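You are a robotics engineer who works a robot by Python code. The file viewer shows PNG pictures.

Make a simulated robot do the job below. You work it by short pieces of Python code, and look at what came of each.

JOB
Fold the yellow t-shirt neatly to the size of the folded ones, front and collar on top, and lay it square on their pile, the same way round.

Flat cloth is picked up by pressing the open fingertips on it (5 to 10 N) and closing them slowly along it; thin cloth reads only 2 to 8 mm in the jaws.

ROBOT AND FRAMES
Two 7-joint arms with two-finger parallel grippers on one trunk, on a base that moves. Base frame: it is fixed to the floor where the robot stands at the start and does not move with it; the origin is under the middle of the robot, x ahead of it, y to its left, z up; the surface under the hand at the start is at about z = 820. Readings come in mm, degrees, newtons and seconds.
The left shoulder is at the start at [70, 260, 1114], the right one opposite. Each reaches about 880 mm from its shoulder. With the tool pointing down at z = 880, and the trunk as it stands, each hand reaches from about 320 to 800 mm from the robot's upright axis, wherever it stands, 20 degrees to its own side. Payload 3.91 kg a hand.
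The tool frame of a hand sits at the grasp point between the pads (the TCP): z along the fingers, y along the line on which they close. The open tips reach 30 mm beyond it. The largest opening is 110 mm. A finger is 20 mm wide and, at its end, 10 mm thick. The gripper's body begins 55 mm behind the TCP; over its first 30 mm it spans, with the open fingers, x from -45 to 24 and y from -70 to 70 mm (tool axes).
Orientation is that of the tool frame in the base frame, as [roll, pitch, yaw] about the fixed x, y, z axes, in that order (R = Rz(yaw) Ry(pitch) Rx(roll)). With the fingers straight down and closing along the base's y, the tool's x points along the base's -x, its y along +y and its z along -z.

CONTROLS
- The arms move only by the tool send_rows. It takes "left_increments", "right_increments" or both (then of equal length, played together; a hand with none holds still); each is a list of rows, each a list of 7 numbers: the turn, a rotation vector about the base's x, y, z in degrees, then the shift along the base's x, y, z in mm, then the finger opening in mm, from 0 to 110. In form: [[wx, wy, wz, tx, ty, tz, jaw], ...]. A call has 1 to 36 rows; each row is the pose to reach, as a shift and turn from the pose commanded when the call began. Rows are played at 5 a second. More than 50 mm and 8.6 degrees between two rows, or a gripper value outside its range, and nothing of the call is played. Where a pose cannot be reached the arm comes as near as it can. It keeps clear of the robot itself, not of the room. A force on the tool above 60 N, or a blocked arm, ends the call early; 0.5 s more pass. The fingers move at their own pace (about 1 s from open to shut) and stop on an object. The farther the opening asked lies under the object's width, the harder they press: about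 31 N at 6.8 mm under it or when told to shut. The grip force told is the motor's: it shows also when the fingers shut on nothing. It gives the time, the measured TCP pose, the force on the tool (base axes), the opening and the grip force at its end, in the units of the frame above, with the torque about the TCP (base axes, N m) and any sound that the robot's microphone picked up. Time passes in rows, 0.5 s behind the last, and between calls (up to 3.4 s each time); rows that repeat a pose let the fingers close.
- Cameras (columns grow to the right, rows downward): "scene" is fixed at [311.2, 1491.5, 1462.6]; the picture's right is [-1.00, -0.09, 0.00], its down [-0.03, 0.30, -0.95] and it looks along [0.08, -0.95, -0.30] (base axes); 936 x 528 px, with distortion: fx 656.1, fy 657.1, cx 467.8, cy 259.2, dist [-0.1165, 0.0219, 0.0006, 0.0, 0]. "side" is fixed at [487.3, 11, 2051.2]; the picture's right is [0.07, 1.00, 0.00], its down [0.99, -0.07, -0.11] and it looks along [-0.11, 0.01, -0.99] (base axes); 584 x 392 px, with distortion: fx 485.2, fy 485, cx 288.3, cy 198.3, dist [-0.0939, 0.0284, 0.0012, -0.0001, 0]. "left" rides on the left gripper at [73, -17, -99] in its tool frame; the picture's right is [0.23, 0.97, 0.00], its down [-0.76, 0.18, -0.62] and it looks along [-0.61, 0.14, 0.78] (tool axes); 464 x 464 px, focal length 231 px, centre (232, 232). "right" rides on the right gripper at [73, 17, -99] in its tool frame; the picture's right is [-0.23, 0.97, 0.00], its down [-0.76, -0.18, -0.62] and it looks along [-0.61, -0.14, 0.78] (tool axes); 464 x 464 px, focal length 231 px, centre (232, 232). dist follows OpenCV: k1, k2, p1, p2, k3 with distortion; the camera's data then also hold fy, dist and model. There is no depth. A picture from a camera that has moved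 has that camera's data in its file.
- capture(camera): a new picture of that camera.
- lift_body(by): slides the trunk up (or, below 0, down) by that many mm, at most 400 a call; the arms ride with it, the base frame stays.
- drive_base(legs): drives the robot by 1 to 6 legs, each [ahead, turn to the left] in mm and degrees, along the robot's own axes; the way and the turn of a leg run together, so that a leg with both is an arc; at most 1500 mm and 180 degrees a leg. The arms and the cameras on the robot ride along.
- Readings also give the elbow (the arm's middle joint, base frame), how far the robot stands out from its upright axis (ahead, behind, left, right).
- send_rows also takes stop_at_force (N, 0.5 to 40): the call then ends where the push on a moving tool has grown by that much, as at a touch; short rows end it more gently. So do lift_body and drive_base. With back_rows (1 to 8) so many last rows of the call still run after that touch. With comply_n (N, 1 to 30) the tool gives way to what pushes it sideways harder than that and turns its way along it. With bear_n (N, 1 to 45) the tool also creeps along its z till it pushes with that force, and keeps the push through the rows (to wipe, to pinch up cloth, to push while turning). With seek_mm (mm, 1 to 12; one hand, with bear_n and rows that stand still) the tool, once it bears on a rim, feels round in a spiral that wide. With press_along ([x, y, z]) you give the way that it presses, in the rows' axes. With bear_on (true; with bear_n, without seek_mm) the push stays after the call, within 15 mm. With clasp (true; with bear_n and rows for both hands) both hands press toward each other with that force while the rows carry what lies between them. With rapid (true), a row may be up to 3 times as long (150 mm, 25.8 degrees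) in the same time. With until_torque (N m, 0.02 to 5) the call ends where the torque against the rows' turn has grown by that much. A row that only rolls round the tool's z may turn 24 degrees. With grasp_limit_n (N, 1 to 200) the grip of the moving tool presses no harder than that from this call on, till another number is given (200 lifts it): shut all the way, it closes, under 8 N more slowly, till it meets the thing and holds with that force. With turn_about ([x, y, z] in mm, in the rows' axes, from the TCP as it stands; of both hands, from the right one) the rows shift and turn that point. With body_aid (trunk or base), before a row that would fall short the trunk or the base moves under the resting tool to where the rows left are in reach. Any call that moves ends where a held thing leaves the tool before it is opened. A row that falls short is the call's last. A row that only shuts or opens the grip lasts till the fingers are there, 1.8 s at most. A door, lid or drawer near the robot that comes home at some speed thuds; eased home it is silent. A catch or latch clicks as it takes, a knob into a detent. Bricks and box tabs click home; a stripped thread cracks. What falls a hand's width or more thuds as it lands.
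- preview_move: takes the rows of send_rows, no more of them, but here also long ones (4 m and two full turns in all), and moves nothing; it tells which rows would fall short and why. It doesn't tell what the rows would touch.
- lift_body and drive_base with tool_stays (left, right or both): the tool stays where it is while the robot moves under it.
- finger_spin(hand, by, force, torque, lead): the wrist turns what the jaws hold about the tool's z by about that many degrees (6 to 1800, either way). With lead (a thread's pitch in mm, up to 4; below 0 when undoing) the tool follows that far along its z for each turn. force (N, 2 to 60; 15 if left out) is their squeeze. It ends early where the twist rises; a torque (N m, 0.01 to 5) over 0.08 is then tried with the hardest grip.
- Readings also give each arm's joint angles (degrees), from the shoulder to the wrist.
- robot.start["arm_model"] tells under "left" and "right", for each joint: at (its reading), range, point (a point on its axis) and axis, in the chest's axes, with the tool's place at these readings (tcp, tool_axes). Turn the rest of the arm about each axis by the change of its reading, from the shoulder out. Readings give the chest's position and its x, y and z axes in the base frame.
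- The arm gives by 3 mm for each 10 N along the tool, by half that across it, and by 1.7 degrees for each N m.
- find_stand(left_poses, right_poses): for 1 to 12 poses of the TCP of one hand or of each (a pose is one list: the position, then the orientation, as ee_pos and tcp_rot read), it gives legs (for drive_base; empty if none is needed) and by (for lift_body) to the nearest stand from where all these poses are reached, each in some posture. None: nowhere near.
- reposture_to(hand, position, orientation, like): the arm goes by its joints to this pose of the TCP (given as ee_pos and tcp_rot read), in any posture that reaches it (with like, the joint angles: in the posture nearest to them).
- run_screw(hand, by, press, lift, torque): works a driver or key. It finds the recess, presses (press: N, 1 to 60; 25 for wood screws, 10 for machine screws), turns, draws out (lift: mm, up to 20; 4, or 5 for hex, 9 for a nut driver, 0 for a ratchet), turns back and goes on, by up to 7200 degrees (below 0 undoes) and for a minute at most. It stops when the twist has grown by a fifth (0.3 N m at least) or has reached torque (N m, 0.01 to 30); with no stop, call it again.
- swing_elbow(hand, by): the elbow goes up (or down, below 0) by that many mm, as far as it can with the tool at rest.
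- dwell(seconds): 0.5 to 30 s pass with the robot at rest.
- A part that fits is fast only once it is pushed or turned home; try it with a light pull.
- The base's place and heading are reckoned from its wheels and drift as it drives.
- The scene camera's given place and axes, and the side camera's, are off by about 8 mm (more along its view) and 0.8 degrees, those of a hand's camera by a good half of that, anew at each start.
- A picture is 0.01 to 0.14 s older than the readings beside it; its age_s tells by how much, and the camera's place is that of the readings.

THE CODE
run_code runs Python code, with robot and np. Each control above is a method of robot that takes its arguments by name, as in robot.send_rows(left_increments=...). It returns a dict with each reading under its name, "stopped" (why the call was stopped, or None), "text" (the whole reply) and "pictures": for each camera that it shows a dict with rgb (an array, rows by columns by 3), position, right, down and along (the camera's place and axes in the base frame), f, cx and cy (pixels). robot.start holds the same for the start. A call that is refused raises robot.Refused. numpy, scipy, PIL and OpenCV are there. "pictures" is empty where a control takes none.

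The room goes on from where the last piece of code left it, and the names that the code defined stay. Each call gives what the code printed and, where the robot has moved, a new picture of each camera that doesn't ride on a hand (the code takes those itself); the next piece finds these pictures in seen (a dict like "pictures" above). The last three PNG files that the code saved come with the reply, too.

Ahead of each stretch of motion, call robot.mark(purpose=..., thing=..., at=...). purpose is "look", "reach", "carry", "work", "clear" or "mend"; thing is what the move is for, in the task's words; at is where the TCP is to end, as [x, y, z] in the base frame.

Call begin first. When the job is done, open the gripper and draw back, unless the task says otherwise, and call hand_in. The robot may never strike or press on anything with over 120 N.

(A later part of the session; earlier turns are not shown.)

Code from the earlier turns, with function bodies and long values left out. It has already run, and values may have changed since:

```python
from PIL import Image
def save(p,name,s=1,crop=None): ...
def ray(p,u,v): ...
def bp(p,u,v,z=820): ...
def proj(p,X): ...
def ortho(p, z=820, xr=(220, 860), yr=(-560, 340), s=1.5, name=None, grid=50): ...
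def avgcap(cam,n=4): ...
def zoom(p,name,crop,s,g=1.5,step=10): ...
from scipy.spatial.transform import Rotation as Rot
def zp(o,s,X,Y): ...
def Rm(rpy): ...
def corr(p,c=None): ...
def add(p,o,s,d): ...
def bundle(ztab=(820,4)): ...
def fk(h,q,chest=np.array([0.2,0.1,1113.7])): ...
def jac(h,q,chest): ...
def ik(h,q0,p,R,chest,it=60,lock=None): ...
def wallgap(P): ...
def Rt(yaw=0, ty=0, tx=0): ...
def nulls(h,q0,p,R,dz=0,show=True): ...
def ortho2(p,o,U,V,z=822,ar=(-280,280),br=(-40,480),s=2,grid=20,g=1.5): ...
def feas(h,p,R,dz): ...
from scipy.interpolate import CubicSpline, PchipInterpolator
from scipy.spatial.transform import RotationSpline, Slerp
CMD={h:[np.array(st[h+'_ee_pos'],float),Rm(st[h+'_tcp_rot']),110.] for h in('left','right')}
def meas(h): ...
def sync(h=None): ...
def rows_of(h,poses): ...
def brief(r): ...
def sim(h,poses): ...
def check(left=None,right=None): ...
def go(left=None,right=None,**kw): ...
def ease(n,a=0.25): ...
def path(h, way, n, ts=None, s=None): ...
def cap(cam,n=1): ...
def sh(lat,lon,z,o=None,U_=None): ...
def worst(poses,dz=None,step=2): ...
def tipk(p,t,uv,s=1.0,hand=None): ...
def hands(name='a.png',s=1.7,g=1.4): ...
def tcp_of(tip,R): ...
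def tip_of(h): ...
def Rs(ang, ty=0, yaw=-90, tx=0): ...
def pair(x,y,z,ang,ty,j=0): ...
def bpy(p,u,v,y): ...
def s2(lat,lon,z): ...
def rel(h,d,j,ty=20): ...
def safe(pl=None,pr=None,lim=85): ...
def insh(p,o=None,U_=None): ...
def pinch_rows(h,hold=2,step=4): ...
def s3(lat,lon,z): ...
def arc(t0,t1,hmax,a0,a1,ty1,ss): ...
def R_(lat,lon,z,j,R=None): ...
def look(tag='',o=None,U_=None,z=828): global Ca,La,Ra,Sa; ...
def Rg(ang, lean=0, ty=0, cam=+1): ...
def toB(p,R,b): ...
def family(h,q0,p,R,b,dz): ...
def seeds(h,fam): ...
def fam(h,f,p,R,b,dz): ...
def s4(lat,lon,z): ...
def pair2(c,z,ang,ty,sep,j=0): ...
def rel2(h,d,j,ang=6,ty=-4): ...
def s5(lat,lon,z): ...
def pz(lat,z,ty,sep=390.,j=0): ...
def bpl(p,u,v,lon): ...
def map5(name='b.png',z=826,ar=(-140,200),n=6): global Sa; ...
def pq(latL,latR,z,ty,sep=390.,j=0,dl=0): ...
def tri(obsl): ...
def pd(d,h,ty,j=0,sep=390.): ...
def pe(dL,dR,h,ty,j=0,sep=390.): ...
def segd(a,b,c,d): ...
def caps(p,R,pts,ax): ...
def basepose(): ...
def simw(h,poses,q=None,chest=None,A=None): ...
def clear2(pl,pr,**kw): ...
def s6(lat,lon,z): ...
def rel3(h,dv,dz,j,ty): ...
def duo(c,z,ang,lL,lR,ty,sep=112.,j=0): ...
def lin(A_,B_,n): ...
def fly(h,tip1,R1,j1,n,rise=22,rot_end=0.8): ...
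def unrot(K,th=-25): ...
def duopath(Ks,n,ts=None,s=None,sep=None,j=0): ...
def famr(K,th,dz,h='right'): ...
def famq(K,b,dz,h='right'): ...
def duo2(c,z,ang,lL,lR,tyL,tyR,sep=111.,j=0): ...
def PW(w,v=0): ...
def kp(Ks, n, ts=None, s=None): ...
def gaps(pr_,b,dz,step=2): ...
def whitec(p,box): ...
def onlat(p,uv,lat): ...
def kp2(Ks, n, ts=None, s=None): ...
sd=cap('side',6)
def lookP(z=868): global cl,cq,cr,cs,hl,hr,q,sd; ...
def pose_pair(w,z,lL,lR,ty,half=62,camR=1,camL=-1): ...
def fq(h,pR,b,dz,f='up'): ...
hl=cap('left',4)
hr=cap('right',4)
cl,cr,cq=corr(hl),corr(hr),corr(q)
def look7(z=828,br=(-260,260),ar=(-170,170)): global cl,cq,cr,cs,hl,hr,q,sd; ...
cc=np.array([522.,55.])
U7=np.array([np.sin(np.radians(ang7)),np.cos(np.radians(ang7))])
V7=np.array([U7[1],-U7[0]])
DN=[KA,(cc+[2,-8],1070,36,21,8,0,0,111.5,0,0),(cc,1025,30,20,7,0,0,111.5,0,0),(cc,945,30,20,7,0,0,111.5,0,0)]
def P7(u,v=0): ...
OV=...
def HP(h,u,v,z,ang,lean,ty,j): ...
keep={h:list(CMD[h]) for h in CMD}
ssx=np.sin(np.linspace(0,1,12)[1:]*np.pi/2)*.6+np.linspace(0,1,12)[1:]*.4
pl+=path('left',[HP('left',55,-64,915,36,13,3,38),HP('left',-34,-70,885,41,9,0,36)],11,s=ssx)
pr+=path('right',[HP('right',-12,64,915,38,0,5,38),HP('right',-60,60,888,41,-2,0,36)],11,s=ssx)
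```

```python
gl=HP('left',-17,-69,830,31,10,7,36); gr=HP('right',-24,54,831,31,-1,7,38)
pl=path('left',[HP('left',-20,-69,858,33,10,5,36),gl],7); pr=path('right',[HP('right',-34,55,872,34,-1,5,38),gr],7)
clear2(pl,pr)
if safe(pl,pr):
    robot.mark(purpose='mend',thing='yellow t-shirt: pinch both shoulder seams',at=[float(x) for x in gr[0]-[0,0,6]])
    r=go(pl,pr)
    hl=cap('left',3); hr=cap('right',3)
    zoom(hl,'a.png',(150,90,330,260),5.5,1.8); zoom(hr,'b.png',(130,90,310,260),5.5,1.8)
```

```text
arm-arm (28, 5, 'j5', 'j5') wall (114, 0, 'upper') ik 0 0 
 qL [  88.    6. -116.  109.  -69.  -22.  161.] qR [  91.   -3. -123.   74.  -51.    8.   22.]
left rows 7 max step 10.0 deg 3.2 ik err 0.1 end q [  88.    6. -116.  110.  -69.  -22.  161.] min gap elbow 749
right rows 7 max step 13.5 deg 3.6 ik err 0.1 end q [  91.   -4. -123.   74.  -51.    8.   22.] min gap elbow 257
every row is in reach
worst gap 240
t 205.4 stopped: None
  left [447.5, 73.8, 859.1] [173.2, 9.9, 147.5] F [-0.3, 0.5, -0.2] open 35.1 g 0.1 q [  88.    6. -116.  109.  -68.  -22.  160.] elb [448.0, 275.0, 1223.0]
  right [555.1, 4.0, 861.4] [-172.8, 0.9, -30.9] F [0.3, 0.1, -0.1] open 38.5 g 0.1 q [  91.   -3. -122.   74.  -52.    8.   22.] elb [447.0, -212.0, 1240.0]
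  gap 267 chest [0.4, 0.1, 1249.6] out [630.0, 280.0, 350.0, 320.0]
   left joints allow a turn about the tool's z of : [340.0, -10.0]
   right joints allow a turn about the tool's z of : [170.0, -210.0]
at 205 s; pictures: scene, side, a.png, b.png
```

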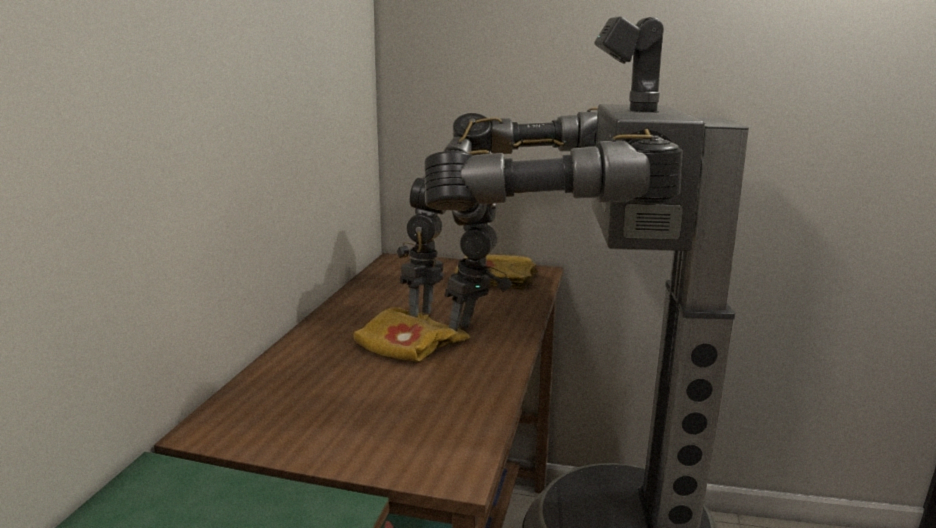

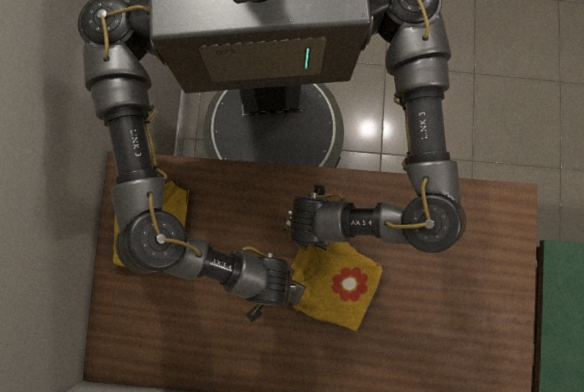

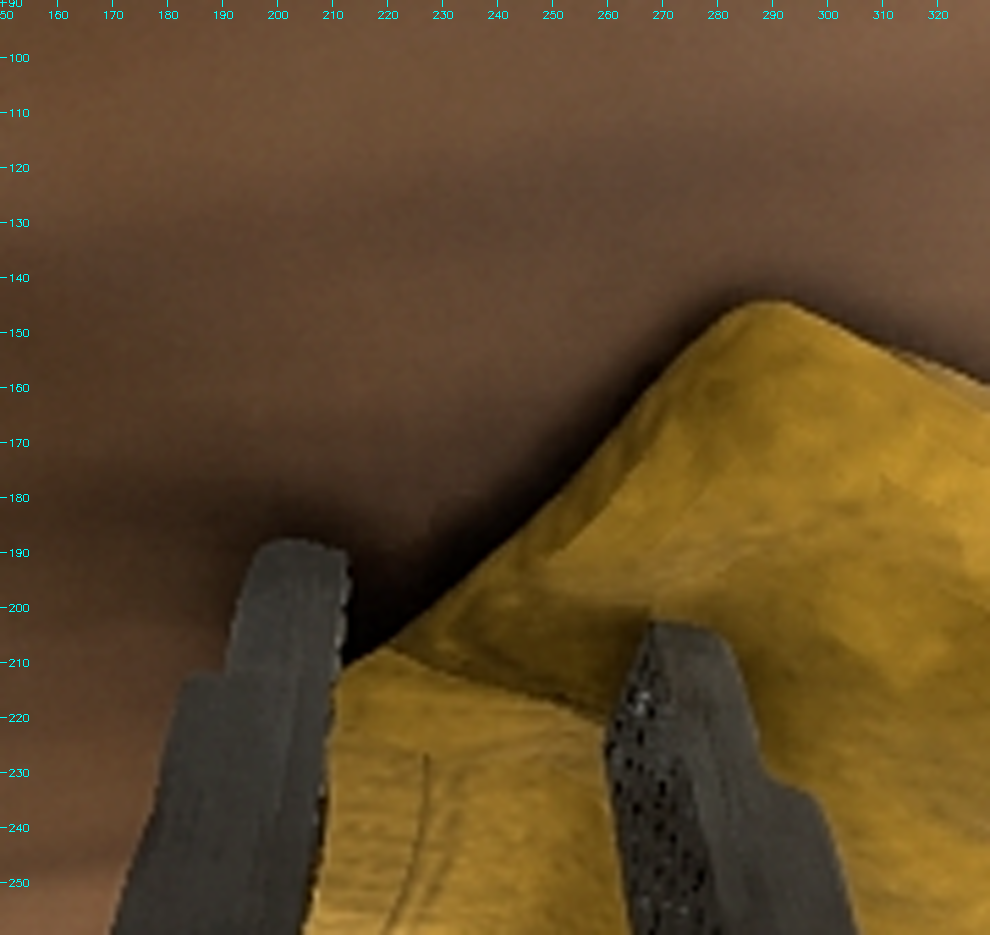

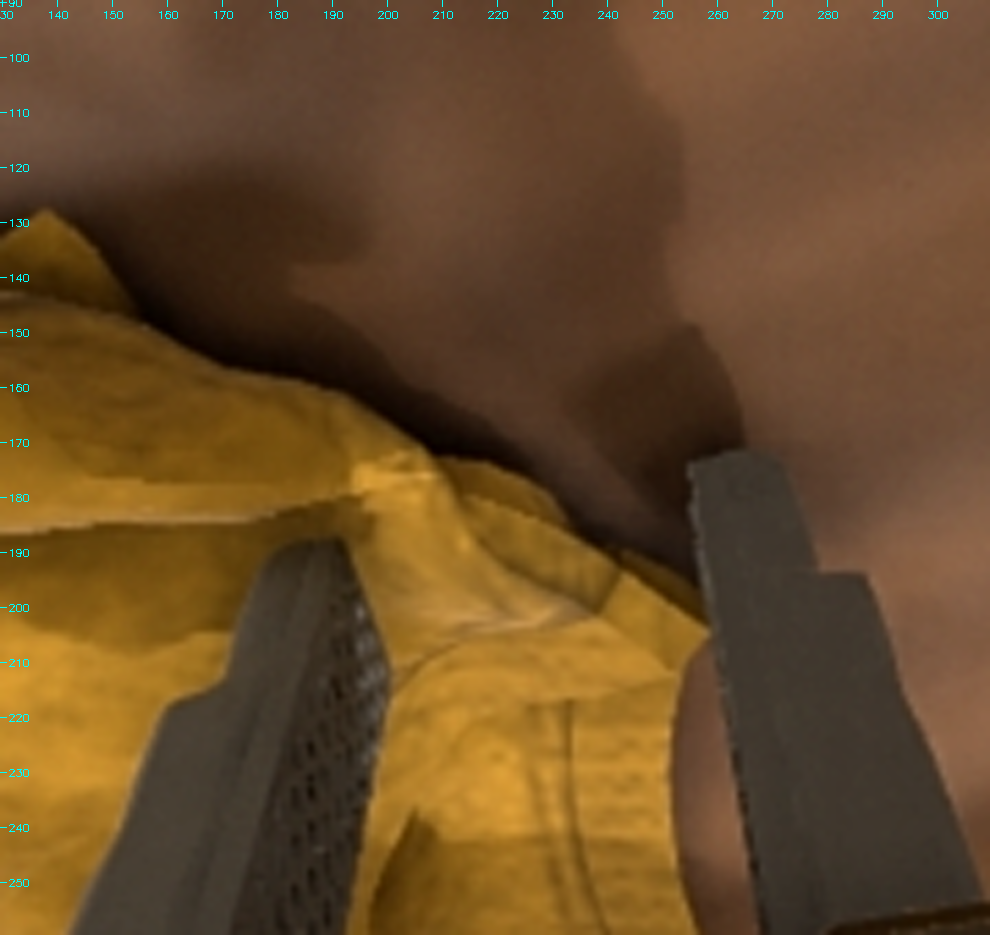

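```python
r=go(pinch_rows('left',3),pinch_rows('right',3),bear_n=7,press_along=[0,0,-1])
print(insh(tip_of('left'),cc,U7),insh(tip_of('right'),cc,U7))
hl=cap('left',3); hr=cap('right',3)
zoom(hl,'a.png',(170,110,340,260),6,1.8); zoom(hr,'b.png',(120,100,300,250),6,1.8)
```

```text
t 213.3 stopped: None
  left [446.8, 72.9, 852.2] [172.5, 9.8, 147.5] F [-0.6, 0.1, 6.8] open 1.3 g 1.1 q [  87.    6. -117.  108.  -68.  -23.  160.] elb [447.0, 271.0, 1216.0]
  right [555.0, 4.6, 851.8] [-172.5, 0.9, -31.1] F [0.0, 0.7, 6.9] open 4.2 g 4.5 q [  90.   -3. -123.   73.  -51.    7.   21.] elb [447.0, -210.0, 1231.0]
  gap 269 chest [-1.1, -0.1, 1249.7] out [630.0, 280.0, 340.0, 320.0]
   left_mean force : [-0.71, -0.19, 6.1]
   right_mean force : [-0.55, 0.05, 6.13]
   left joints allow a turn about the tool's z of : [340.0, -10.0]
   right joints allow a turn about the tool's z of : [170.0, -210.0]
[-68.8 -18.4 822.9] [ 53.4 -23.2 822.1]
at 213 s; pictures: scene, side, a.png, b.png
```

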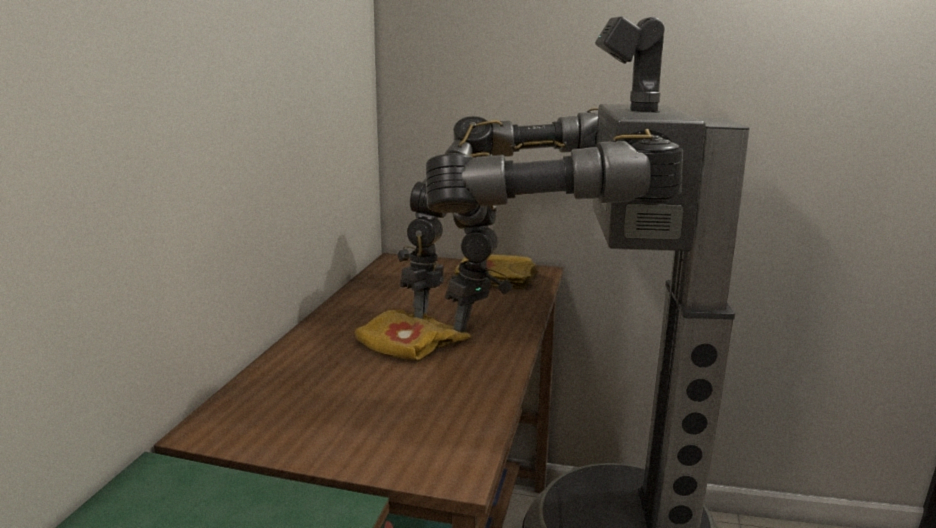

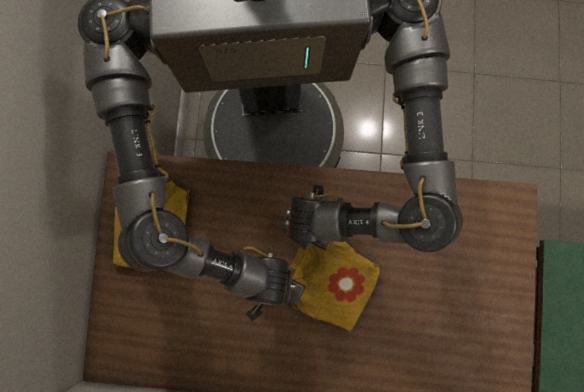

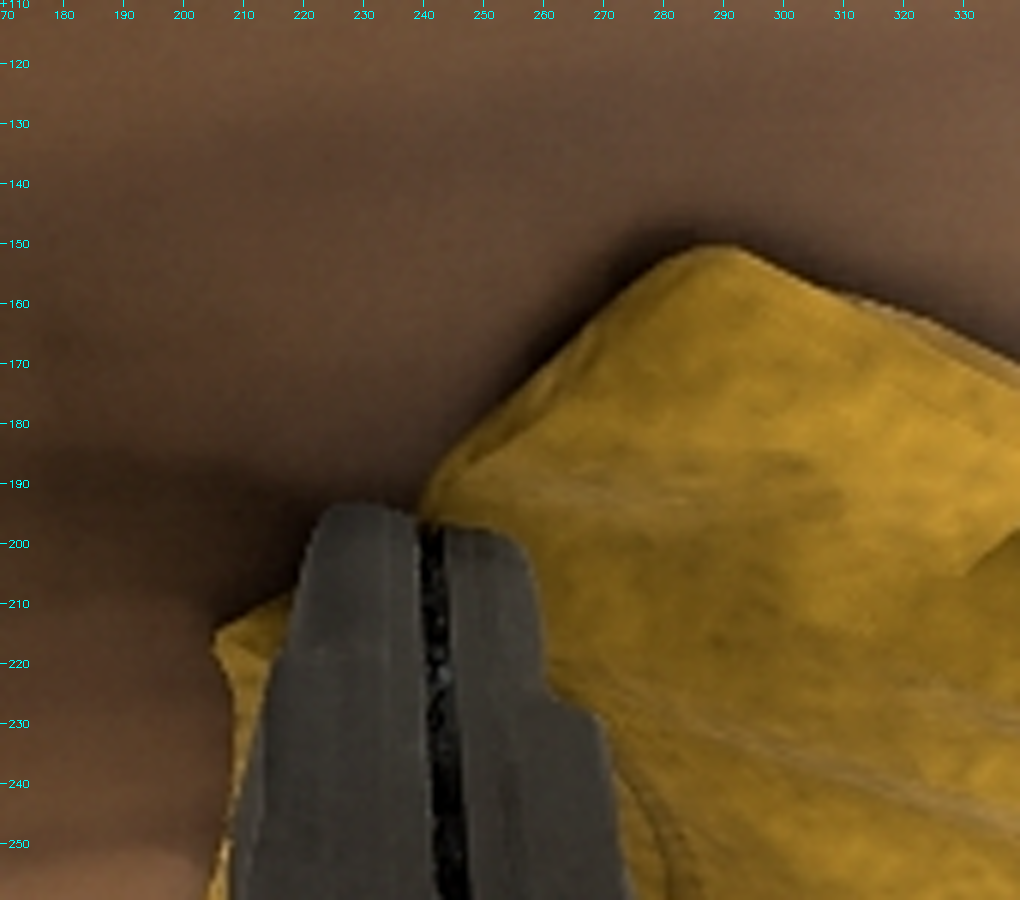

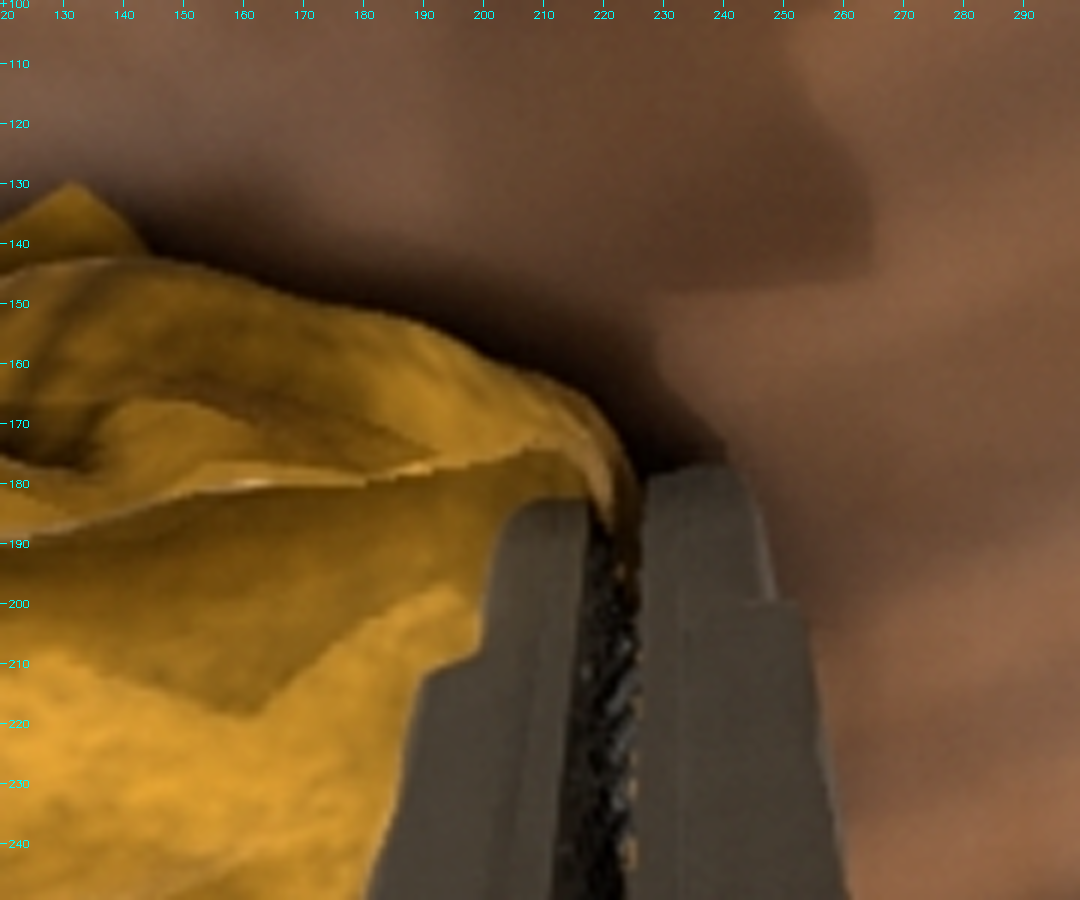

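```python
pl=[HP('left',-18,-69,829,31,10,6,4),HP('left',-15,-70,838,31,10,5,16),HP('left',-9,-72,843,31,9,3,28),HP('left',-2,-74,842,31,8,1,35),HP('left',3,-75,837,31,8,0,36),HP('left',4,-75,831,31,8,0,36)]
check(pl,None)
robot.mark(purpose='mend',thing='yellow t-shirt: pinch the near shoulder again',at=[float(x) for x in pl[-1][0]-[0,0,6]])
r=go(pl,None)
r=go(pinch_rows('left',3),None,bear_n=8,press_along=[0,0,-1])
print(insh(tip_of('left'),cc,U7))
hl=cap('left',3); zoom(hl,'a.png',(170,110,340,260),6,1.8)
```

```text
left rows 6 max step 9.8 deg 2.2 ik err 0.1 end q [  88.   15. -115.  109.  -63.  -17.  150.] min gap elbow 753
every row is in reach
t 215.0 stopped: None
  left [455.4, 98.6, 858.0] [-179.8, 8.3, 149.2] F [-0.9, 0.4, 1.2] open 35.1 g 0.0 q [  87.   15. -114.  109.  -63.  -18.  150.] elb [441.0, 333.0, 1216.0]
  right [555.2, 4.6, 851.8] [-172.5, 0.9, -31.0] F [-0.4, 1.0, 7.1] open 4.2 g 4.4 q [  90.   -3. -123.   73.  -51.    7.   21.] elb [447.0, -210.0, 1231.0]
  gap 269 chest [-0.8, 0.0, 1249.7] out [630.0, 280.0, 400.0, 320.0]
   left joints allow a turn about the tool's z of : [330.0, -20.0]
t 219.1 stopped: None
  left [455.9, 98.9, 855.1] [180.0, 8.2, 149.2] F [0.2, 2.5, 7.5] open 0.0 g 24.6 q [  86.   15. -114.  108.  -63.  -18.  150.] elb [440.0, 332.0, 1213.0]
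  right [555.1, 4.6, 851.8] [-172.5, 0.9, -31.1] F [0.1, 0.6, 6.8] open 4.2 g 4.6 q [  90.   -3. -123.   73.  -51.    7.   21.] elb [447.0, -210.0, 1231.0]
  gap 269 chest [-1.1, 0.1, 1249.6] out [630.0, 280.0, 400.0, 320.0]
   left_mean force : [0.11, 1.94, 6.86]
   right_mean force : [0.05, 0.64, 7.18]
   left joints allow a turn about the tool's z of : [330.0, -20.0]
[-74.9   4.9 825.4]
at 219 s; pictures: scene, side, a.png
```

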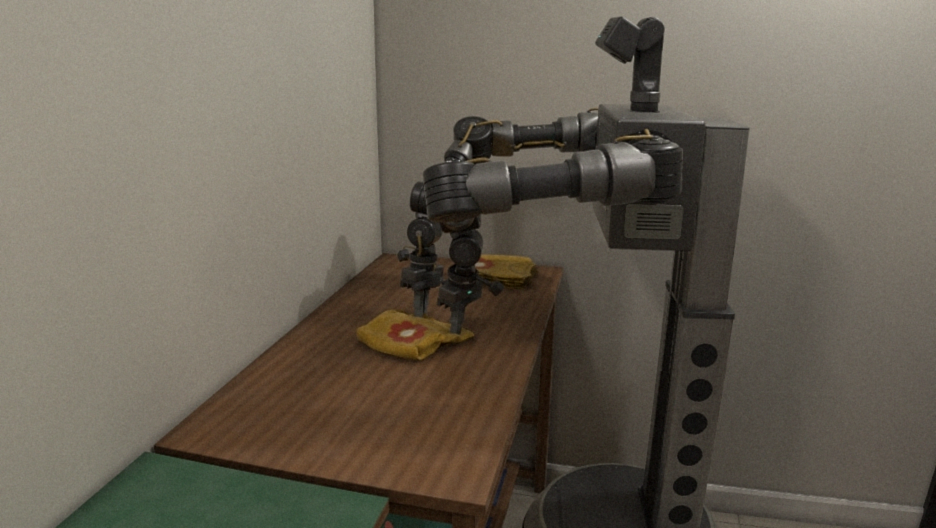

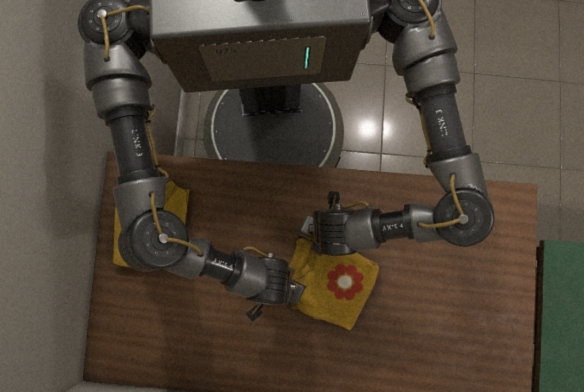

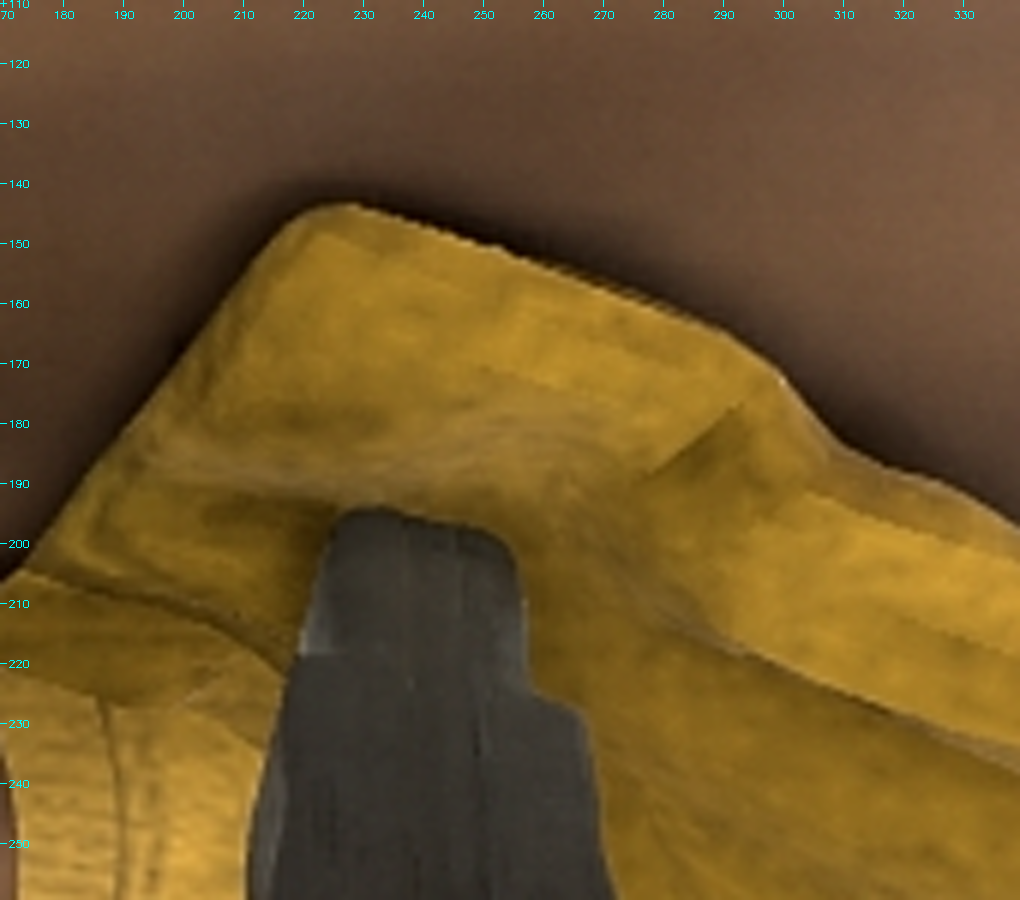

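```python
Rl=Rs(30,0)
tgt=(tcp_of(np.r_[P7(13,-78),831],Rl),Rl,40)
R0_=CMD['left'][1]; sl=Slerp([0,1],Rot.from_matrix([R0_,Rl])); pl=[]
n=14
for i in range(1,n+1):
    t=i/n; tr_=np.clip((i-1)/11.5,0,1); R=sl(tr_).as_matrix()
    z=np.interp(i,[0,1,2,4,10,12,14],[825,833,843,855,855,845,831]); v=np.interp(i,[0,2,6,10,14],[-75,-76,-96,-90,-78]); u=np.interp(i,[0,14],[5,13])
    pl.append((tcp_of(np.r_[P7(u,v),z],R),R,float(np.interp(i,[0,2,10],[0,0,40]))))
pr=[tuple(CMD['right'])]*n
clear2(pl,pr); check(pl,None)
```

```text
arm-arm (3, 13, 'body', 'body') wall (114, 0, 'upper') ik 0 0 
 qL [  93.   10. -122.  103.  -58.   -4.   60.] qR [  90.   -3. -123.   73.  -51.    7.   21.]
left rows 14 max step 10.1 deg 7.8 ik err 0.1 end q [  93.   10. -122.  103.  -58.   -4.   61.] min gap elbow 777
every row is in reach
at 219 s; pictures: scene, side
```

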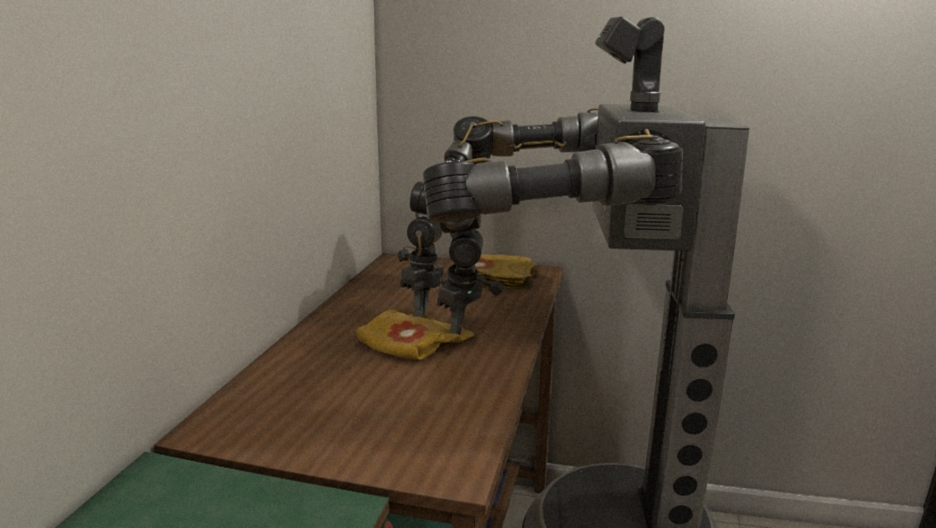

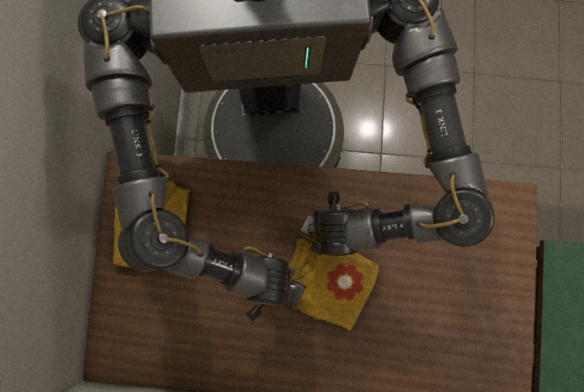

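```python
robot.mark(purpose='mend',thing='yellow t-shirt: pinch the near shoulder across',at=[float(x) for x in pl[-1][0]-[0,0,6]])
r=go(pl,None); m0=np.array(r['left_moment'])
r=go([tuple(CMD['left'])]*2,None,bear_n=8)
m=np.array(r['left_moment']); print(m0,m,'about U',m@np.r_[U7,0],'about V',m@np.r_[V7,0],insh(tip_of('left'),cc,U7))
hl=cap('left',3); zoom(hl,'a.png',(140,110,340,290),5,1.8)
```

```text
t 222.4 stopped: None
  left [460.3, 105.0, 858.8] [-179.8, -0.2, 59.9] F [-1.5, 0.6, 2.9] open 40.0 g 0.1 q [  92.   10. -122.  102.  -59.   -4.   60.] elb [447.0, 301.0, 1250.0]
  right [555.1, 4.6, 851.8] [-172.6, 0.9, -31.1] F [-0.2, 0.6, 7.4] open 4.2 g 4.3 q [  90.   -3. -123.   73.  -51.    7.   21.] elb [447.0, -210.0, 1231.0]
  gap 269 chest [-1.0, 0.2, 1250.1] out [630.0, 280.0, 370.0, 320.0]
   left joints allow a turn about the tool's z of : [240.0, -120.0]
t 223.0 stopped: None
  left [460.7, 104.8, 857.8] [-179.8, -0.3, 60.0] F [-2.2, 1.0, 5.5] open 39.8 g 0.0 q [  92.   10. -122.  102.  -58.   -4.   60.] elb [447.0, 301.0, 1249.0]
  right [555.1, 4.6, 851.8] [-172.5, 0.9, -31.1] F [0.1, 0.8, 6.7] open 4.2 g 4.8 q [  90.   -3. -123.   73.  -51.    7.   21.] elb [447.0, -210.0, 1231.0]
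  gap 269 chest [-1.1, 0.1, 1250.1] out [630.0, 280.0, 370.0, 320.0]
   left_mean force : [-1.7, 0.77, 3.89]
   right_mean force : [-0.1, 0.64, 7.16]
   left joints allow a turn about the tool's z of : [240.0, -120.0]
[-0.06 -0.16  0.02] [-0.04 -0.2   0.03] about U -0.19320508075688775 about V 0.06535898384862245 [-78.1  12.6 827.8]
at 223 s; pictures: scene, side, a.png
```

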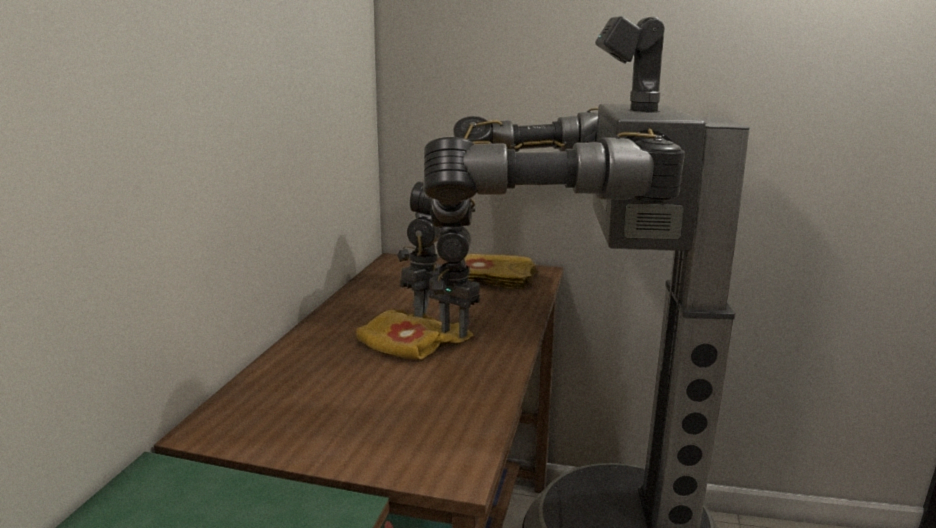

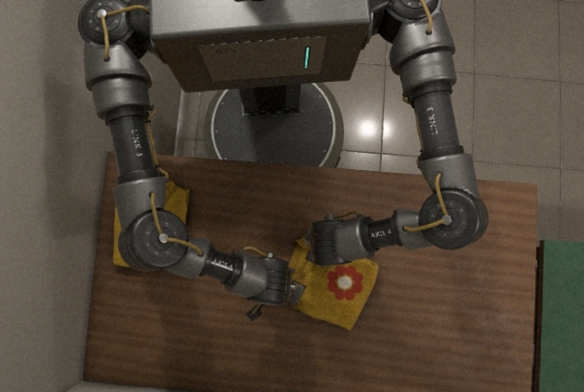

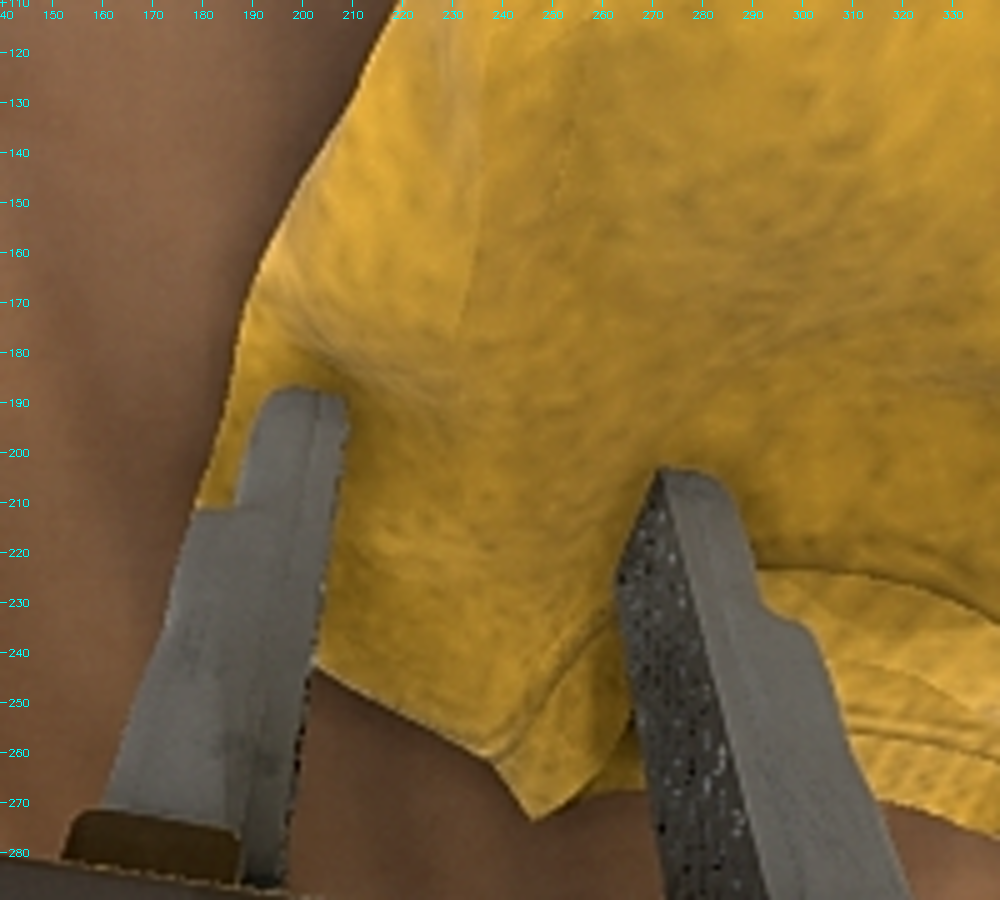

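```python
Rl=Rs(30,5)
def LP(u,v,z,j,R=None):
    R=Rl if R is None else R; return (tcp_of(np.r_[P7(u,v),z],R),R,j)
sync('left')
pl=[LP(12,-79,835,40,Rs(30,1)),LP(11,-86,845,39,Rs(30,2)),LP(9,-97,847,38,Rs(30,4)),LP(8,-104,840,38),LP(8,-105,828,38)]
r=go(pl,None)
hl=cap('left',3); zoom(hl,'b.png',(140,110,340,290),5,1.8)
def edge_rows(h,sgn,Vv,hold=3,step=4):
    # close while the finger on the sgn side of Vv stays where it is
    p,R,j0=CMD[h]; out=[]
    for (_,_,j) in pinch_rows(h,hold,step): out.append((p+sgn*np.r_[Vv,0]*(j0-max(j,5))/2,R,j))
    return out
r=go(edge_rows('left',+1,V7),None,bear_n=6,press_along=[0,0,-1])
print(insh(tip_of('left'),cc,U7))
hl=cap('left',3); zoom(hl,'a.png',(140,110,340,290),5,1.8)
```

```text
t 224.5 stopped: None
  left [432.9, 115.9, 855.6] [175.1, 0.2, 59.9] F [-0.9, 0.3, 0.6] open 36.9 g 0.1 q [  91.   14. -122.  112.  -57.  -15.   65.] elb [443.0, 327.0, 1242.0]
  right [555.2, 4.6, 851.8] [-172.6, 0.9, -31.0] F [-0.6, 0.8, 7.5] open 4.2 g 4.1 q [  90.   -3. -123.   73.  -51.    7.   21.] elb [447.0, -210.0, 1231.0]
  gap 269 chest [-0.6, 0.1, 1250.0] out [630.0, 280.0, 400.0, 320.0]
   left joints allow a turn about the tool's z of : [240.0, -110.0]
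t 226.9 stopped: None
  left [445.6, 108.5, 854.0] [175.0, 0.1, 60.1] F [-2.8, 0.8, 7.6] open 4.9 g 4.7 q [  91.   13. -122.  109.  -57.  -13.   63.] elb [444.0, 320.0, 1240.0]
  right [555.0, 4.6, 851.8] [-172.5, 0.8, -31.1] F [0.2, 1.2, 6.7] open 4.2 g 4.5 q [  90.   -3. -123.   73.  -51.    7.   21.] elb [447.0, -210.0, 1231.0]
  gap 269 chest [-1.3, 0.1, 1250.0] out [630.0, 280.0, 390.0, 320.0]
   left joints allow a turn about the tool's z of : [240.0, -110.0]
[-90.3   8.1 824.1]
at 227 s; pictures: scene, side, b.png, a.png
```

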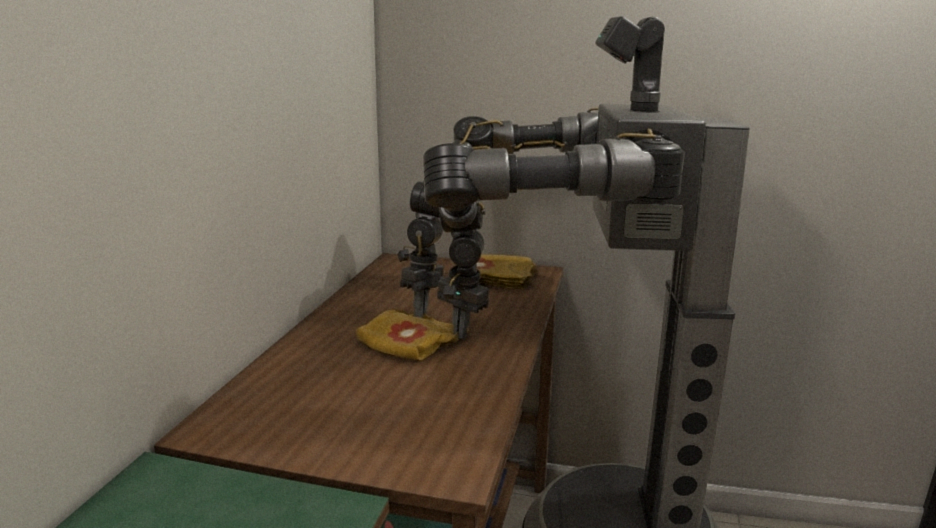

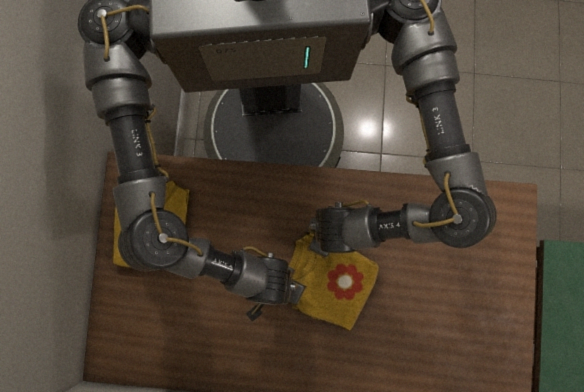

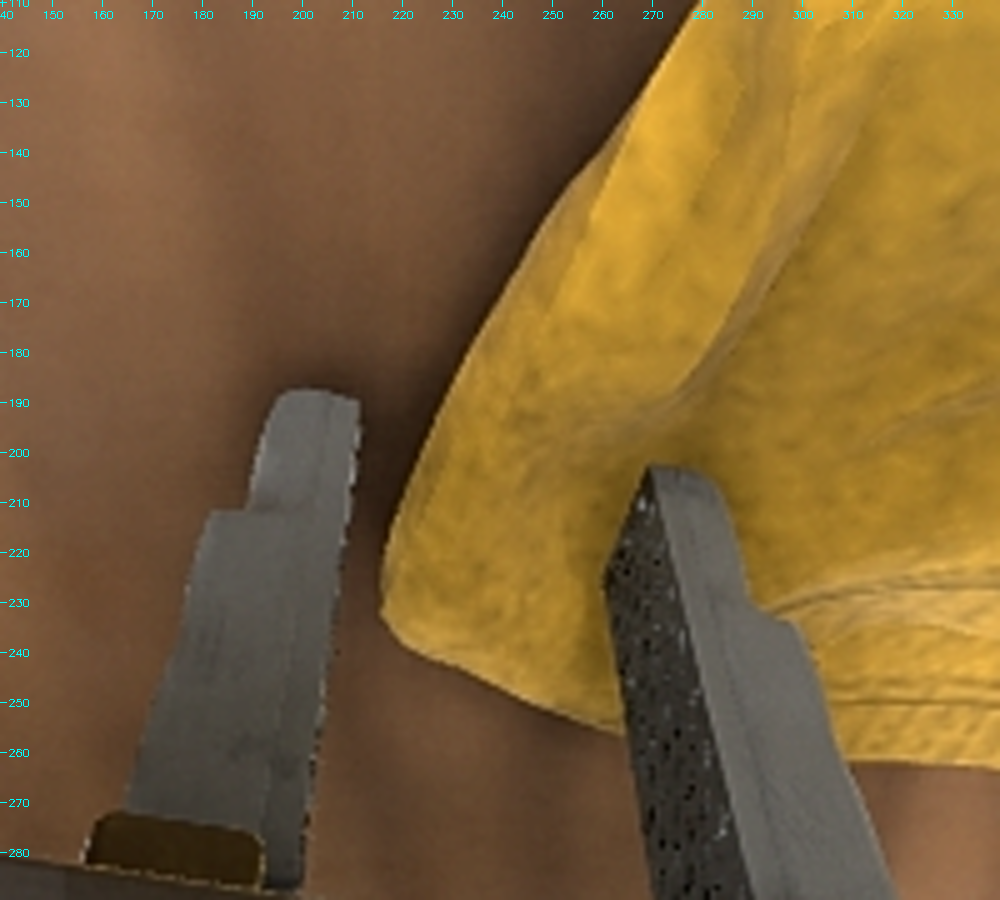

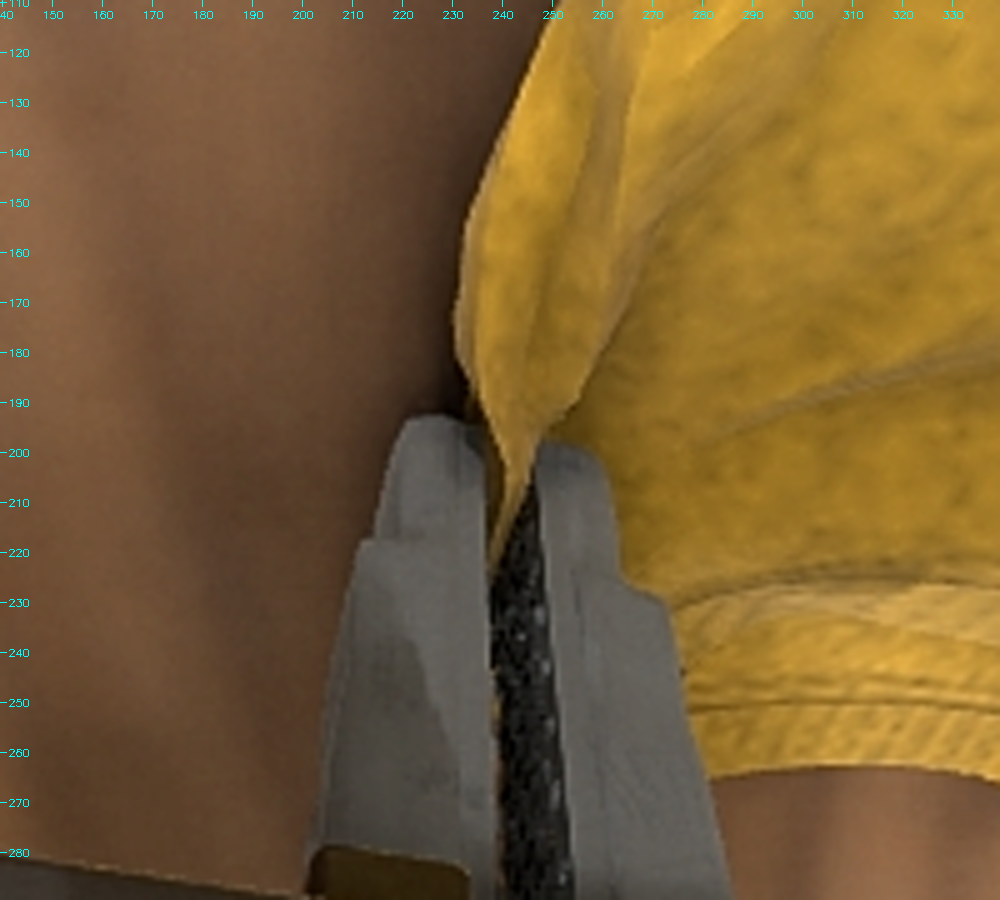

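```python
sync()
RL0,RR0=CMD['left'][1].copy(),CMD['right'][1].copy(); tl,tr=tip_of('left'),tip_of('right'); c8=(tl+tr)/2; print(c8,np.linalg.norm(tr-tl))
def rigid(c,z,ang,ty,sep,dzl,dang=0,jl=0,jr=0,lean=0):
    # ang: strip axis; the hands keep their grip orientation relative to the strip (30 at the pinch), tilted by ty about the lateral axis
    Rz_=lambda a:Rot.from_euler('z',-a,degrees=True).as_matrix()
    M=lambda ln:Rz_(ang)@Rot.from_euler('x',ty,degrees=True).as_matrix()@Rot.from_euler('y',-ln,degrees=True).as_matrix()@Rz_(-30)
    a=np.radians(ang+dang); v=np.array([np.cos(a),-np.sin(a),0]); t=np.array([c[0],c[1],z],float); u=np.array([0,0,dzl/2])
    A_=M(lean)@RL0; B_=M(0)@RR0
    return (tcp_of(t-sep/2*v+u,A_),A_,jl),(tcp_of(t+sep/2*v-u,B_),B_,jr)
def kr(Ks,n,ts=None,s=None):
    X=np.array([[*K[0],*K[1:]] for K in Ks],float)
    if ts is None:
        d=np.r_[0,np.cumsum(np.linalg.norm(np.diff(X[:,:3],axis=0),axis=1)+1e-3)]; ts=d/d[-1]
    f=PchipInterpolator(ts,X); s=ease(n) if s is None else s
    o=[rigid(x[:2],*x[2:7],0,0,x[8]) if False else rigid(x[:2],x[2],x[3],x[4],x[5],x[6],x[7],0,0,x[8]) for x in f(np.clip(s,0,1))]
    return [a for a,b in o],[b for a,b in o]
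d=tr-tl; a0=-np.degrees(np.arctan2(d[1],d[0])); sep8=np.linalg.norm(d[:2]); print(a0)
H0=(c8[:2],c8[2],30,0,sep8,tl[2]-tr[2],a0-30,0)
for cH,aH,tyH in(((610,70),52,35),((630,80),55,40),((590,60),48,30)):
    H1=(c8[:2]+[18,22],930,34,8,sep8-1,-6,8,2); H2=((c8[:2]+np.array(cH))/2+[15,25],1080,(30+aH)/2+2,22,sep8-3,-14,2,4); H3=(cH,1232,aH,tyH,sep8-4,-16,0,5)
    Uh=np.array([np.sin(np.radians(aH)),np.cos(np.radians(aH))])
    H4=(np.array(cH)-90*Uh,1165,aH,tyH-5,sep8-4,-14,0,5); H5=(np.array(cH)-260*Uh,990,aH,15,sep8-4,-10,0,5)
    pl,pr=kr([H0,H1,H2,H3],18); l2,r2=kr([H3,H4,H5],14)
    print(cH,aH,tyH); clear2(pl+l2,pr+r2); print(safe(pl+l2,pr+r2))
```

```text
[502.25384553  57.65943275 823.086879  ] 147.12316107604667
42.28834377934293
(610, 70) 52 35
arm-arm (25, 0, 'body', 'body') wall (-34, 31, 'elbow') ik 0 0 
 qL [ 116.  -18. -107.  124.  -70.   -4.   86.] qR [ 108.   33. -110.  136.  -61.  -16.   63.]
left rows 32 max step 30.1 deg 3.3 ik err 0.1 end q [ 116.  -18. -107.  124.  -70.   -4.   86.] min gap elbow 585
right rows 32 max step 30.5 deg 3.2 ik err 0.1 end q [ 108.   33. -110.  136.  -61.  -16.   63.] min gap elbow 34
every row is in reach
worst gap 27
False
(630, 80) 55 40
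arm-arm (25, 0, 'body', 'body') wall (-7, 30, 'elbow') ik 0 0 
 qL [ 115.  -13. -109.  126.  -70.   -6.   81.] qR [ 108.   28. -110.  133.  -61.  -17.   68.]
left rows 32 max step 30.1 deg 3.9 ik err 0.1 end q [ 115.  -13. -109.  126.  -70.   -6.   81.] min gap elbow 616
right rows 32 max step 30.4 deg 3.8 ik err 0.1 end q [ 108.   28. -110.  133.  -61.  -17.   68.] min gap elbow 61
every row is in reach
worst gap 52
False
(590, 60) 48 30
arm-arm (25, 0, 'body', 'body') wall (-66, 31, 'elbow') ik 0 0 
 qL [ 116.  -23. -106.  119.  -71.   -0.   90.] qR [ 108.   38. -110.  137.  -60.  -15.   54.]
left rows 32 max step 30.5 deg 3.2 ik err 0.1 end q [ 116.  -23. -106.  119.  -71.   -0.   91.] min gap elbow 554
right rows 32 max step 30.8 deg 3.1 ik err 0.1 end q [ 108.   38. -110.  137.  -60.  -15.   54.] min gap elbow 2
every row is in reach
worst gap -3
False
at 227 s; pictures: scene, side
```

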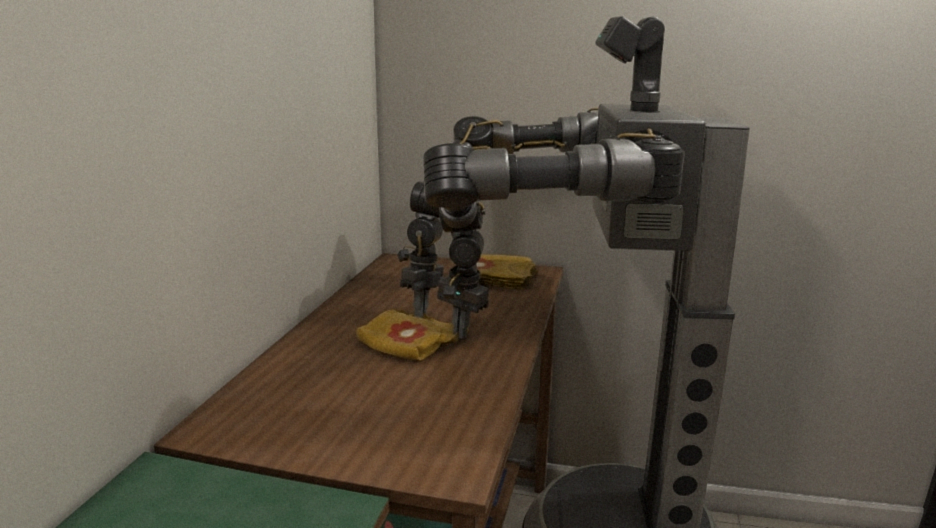

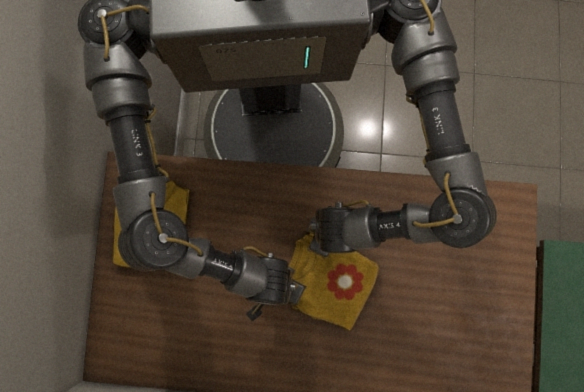

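```python
def plan_long(cH,aH,tyH,L=215,zE=1030,tyE=3):
    H1=(c8[:2]+[18,25],930,33,6,sep8-1,-6,8,2); H2=((c8[:2]+np.array(cH))/2+[12,22],1080,(30+aH)/2+2,22,sep8-3,-14,2,4); H3=(np.array(cH,float),1235,aH,tyH,sep8-4,-16,0,5)
    Uh=np.array([np.sin(np.radians(aH)),np.cos(np.radians(aH))])
    H4=(np.array(cH)-80*Uh,1180,aH,tyH-12,sep8-4,-14,0,5); H5=(np.array(cH)-L*Uh,zE,aH,tyE,sep8-4,-10,0,5)
    return [H0,H1,H2,H3],[H3,H4,H5]
for cH,aH,tyH in(((625,140),45,38),((640,150),42,42),((620,120),45,35)):
    A1,A2=plan_long(cH,aH,tyH); pl,pr=kr(A1,18); l2,r2=kr(A2,14)
    print(cH,aH,tyH); clear2(pl+l2,pr+r2); print(safe(pl+l2,pr+r2)); print(worst(pr+r2,step=3))
```

```text
(625, 140) 45 38
arm-arm (25, 0, 'body', 'body') wall (84, 30, 'elbow') ik 0 0 
 qL [ 115.    7. -106.  124.  -65.    3.   71.] qR [ 111.   14. -107.  104.  -65.   10.   47.]
left rows 32 max step 28.7 deg 3.5 ik err 0.1 end q [ 115.    7. -106.  124.  -65.    3.   71.] min gap elbow 750
right rows 32 max step 30.2 deg 3.4 ik err 0.1 end q [ 111.   14. -107.  104.  -65.   10.   47.] min gap elbow 151
every row is in reach
worst gap 146
True
[(268, 245), (259, 242), (245, 236), (232, 227), (219, 218), (213, 212), (208, 207), (183, 182), (163, 162), (153, 150), (152, 146)]
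(640, 150) 42 42
arm-arm (25, 0, 'body', 'body') wall (90, 27, 'elbow') ik 0 0 
 qL [ 114.    7. -107.  119.  -66.    4.   69.] qR [ 111.   13. -109.   97.  -64.   13.   39.]
left rows 32 max step 28.8 deg 3.7 ik err 0.1 end q [ 114.    8. -107.  120.  -66.    4.   69.] min gap elbow 744
right rows 32 max step 30.6 deg 3.7 ik err 0.1 end q [ 111.   13. -109.   97.  -64.   13.   39.] min gap elbow 156
every row is in reach
worst gap 153
True
[(268, 245), (258, 242), (247, 239), (240, 236), (228, 226), (216, 215), (209, 208), (181, 180), (162, 161), (156, 153), (162, 156)]
(620, 120) 45 35
arm-arm (25, 0, 'body', 'body') wall (64, 31, 'elbow') ik 0 0 
 qL [ 115.    4. -105.  122.  -65.    4.   72.] qR [ 112.   18. -108.  107.  -65.   10.   47.]
left rows 32 max step 28.6 deg 3.5 ik err 0.1 end q [ 115.    4. -105.  122.  -65.    4.   72.] min gap elbow 729
right rows 32 max step 29.9 deg 3.5 ik err 0.1 end q [ 112.   17. -108.  107.  -65.   10.   47.] min gap elbow 132
every row is in reach
worst gap 127
True
[(268, 245), (260, 243), (243, 234), (222, 218), (208, 206), (203, 202), (199, 198), (175, 174), (153, 152), (139, 136), (132, 127)]
at 227 s; pictures: scene, side
```

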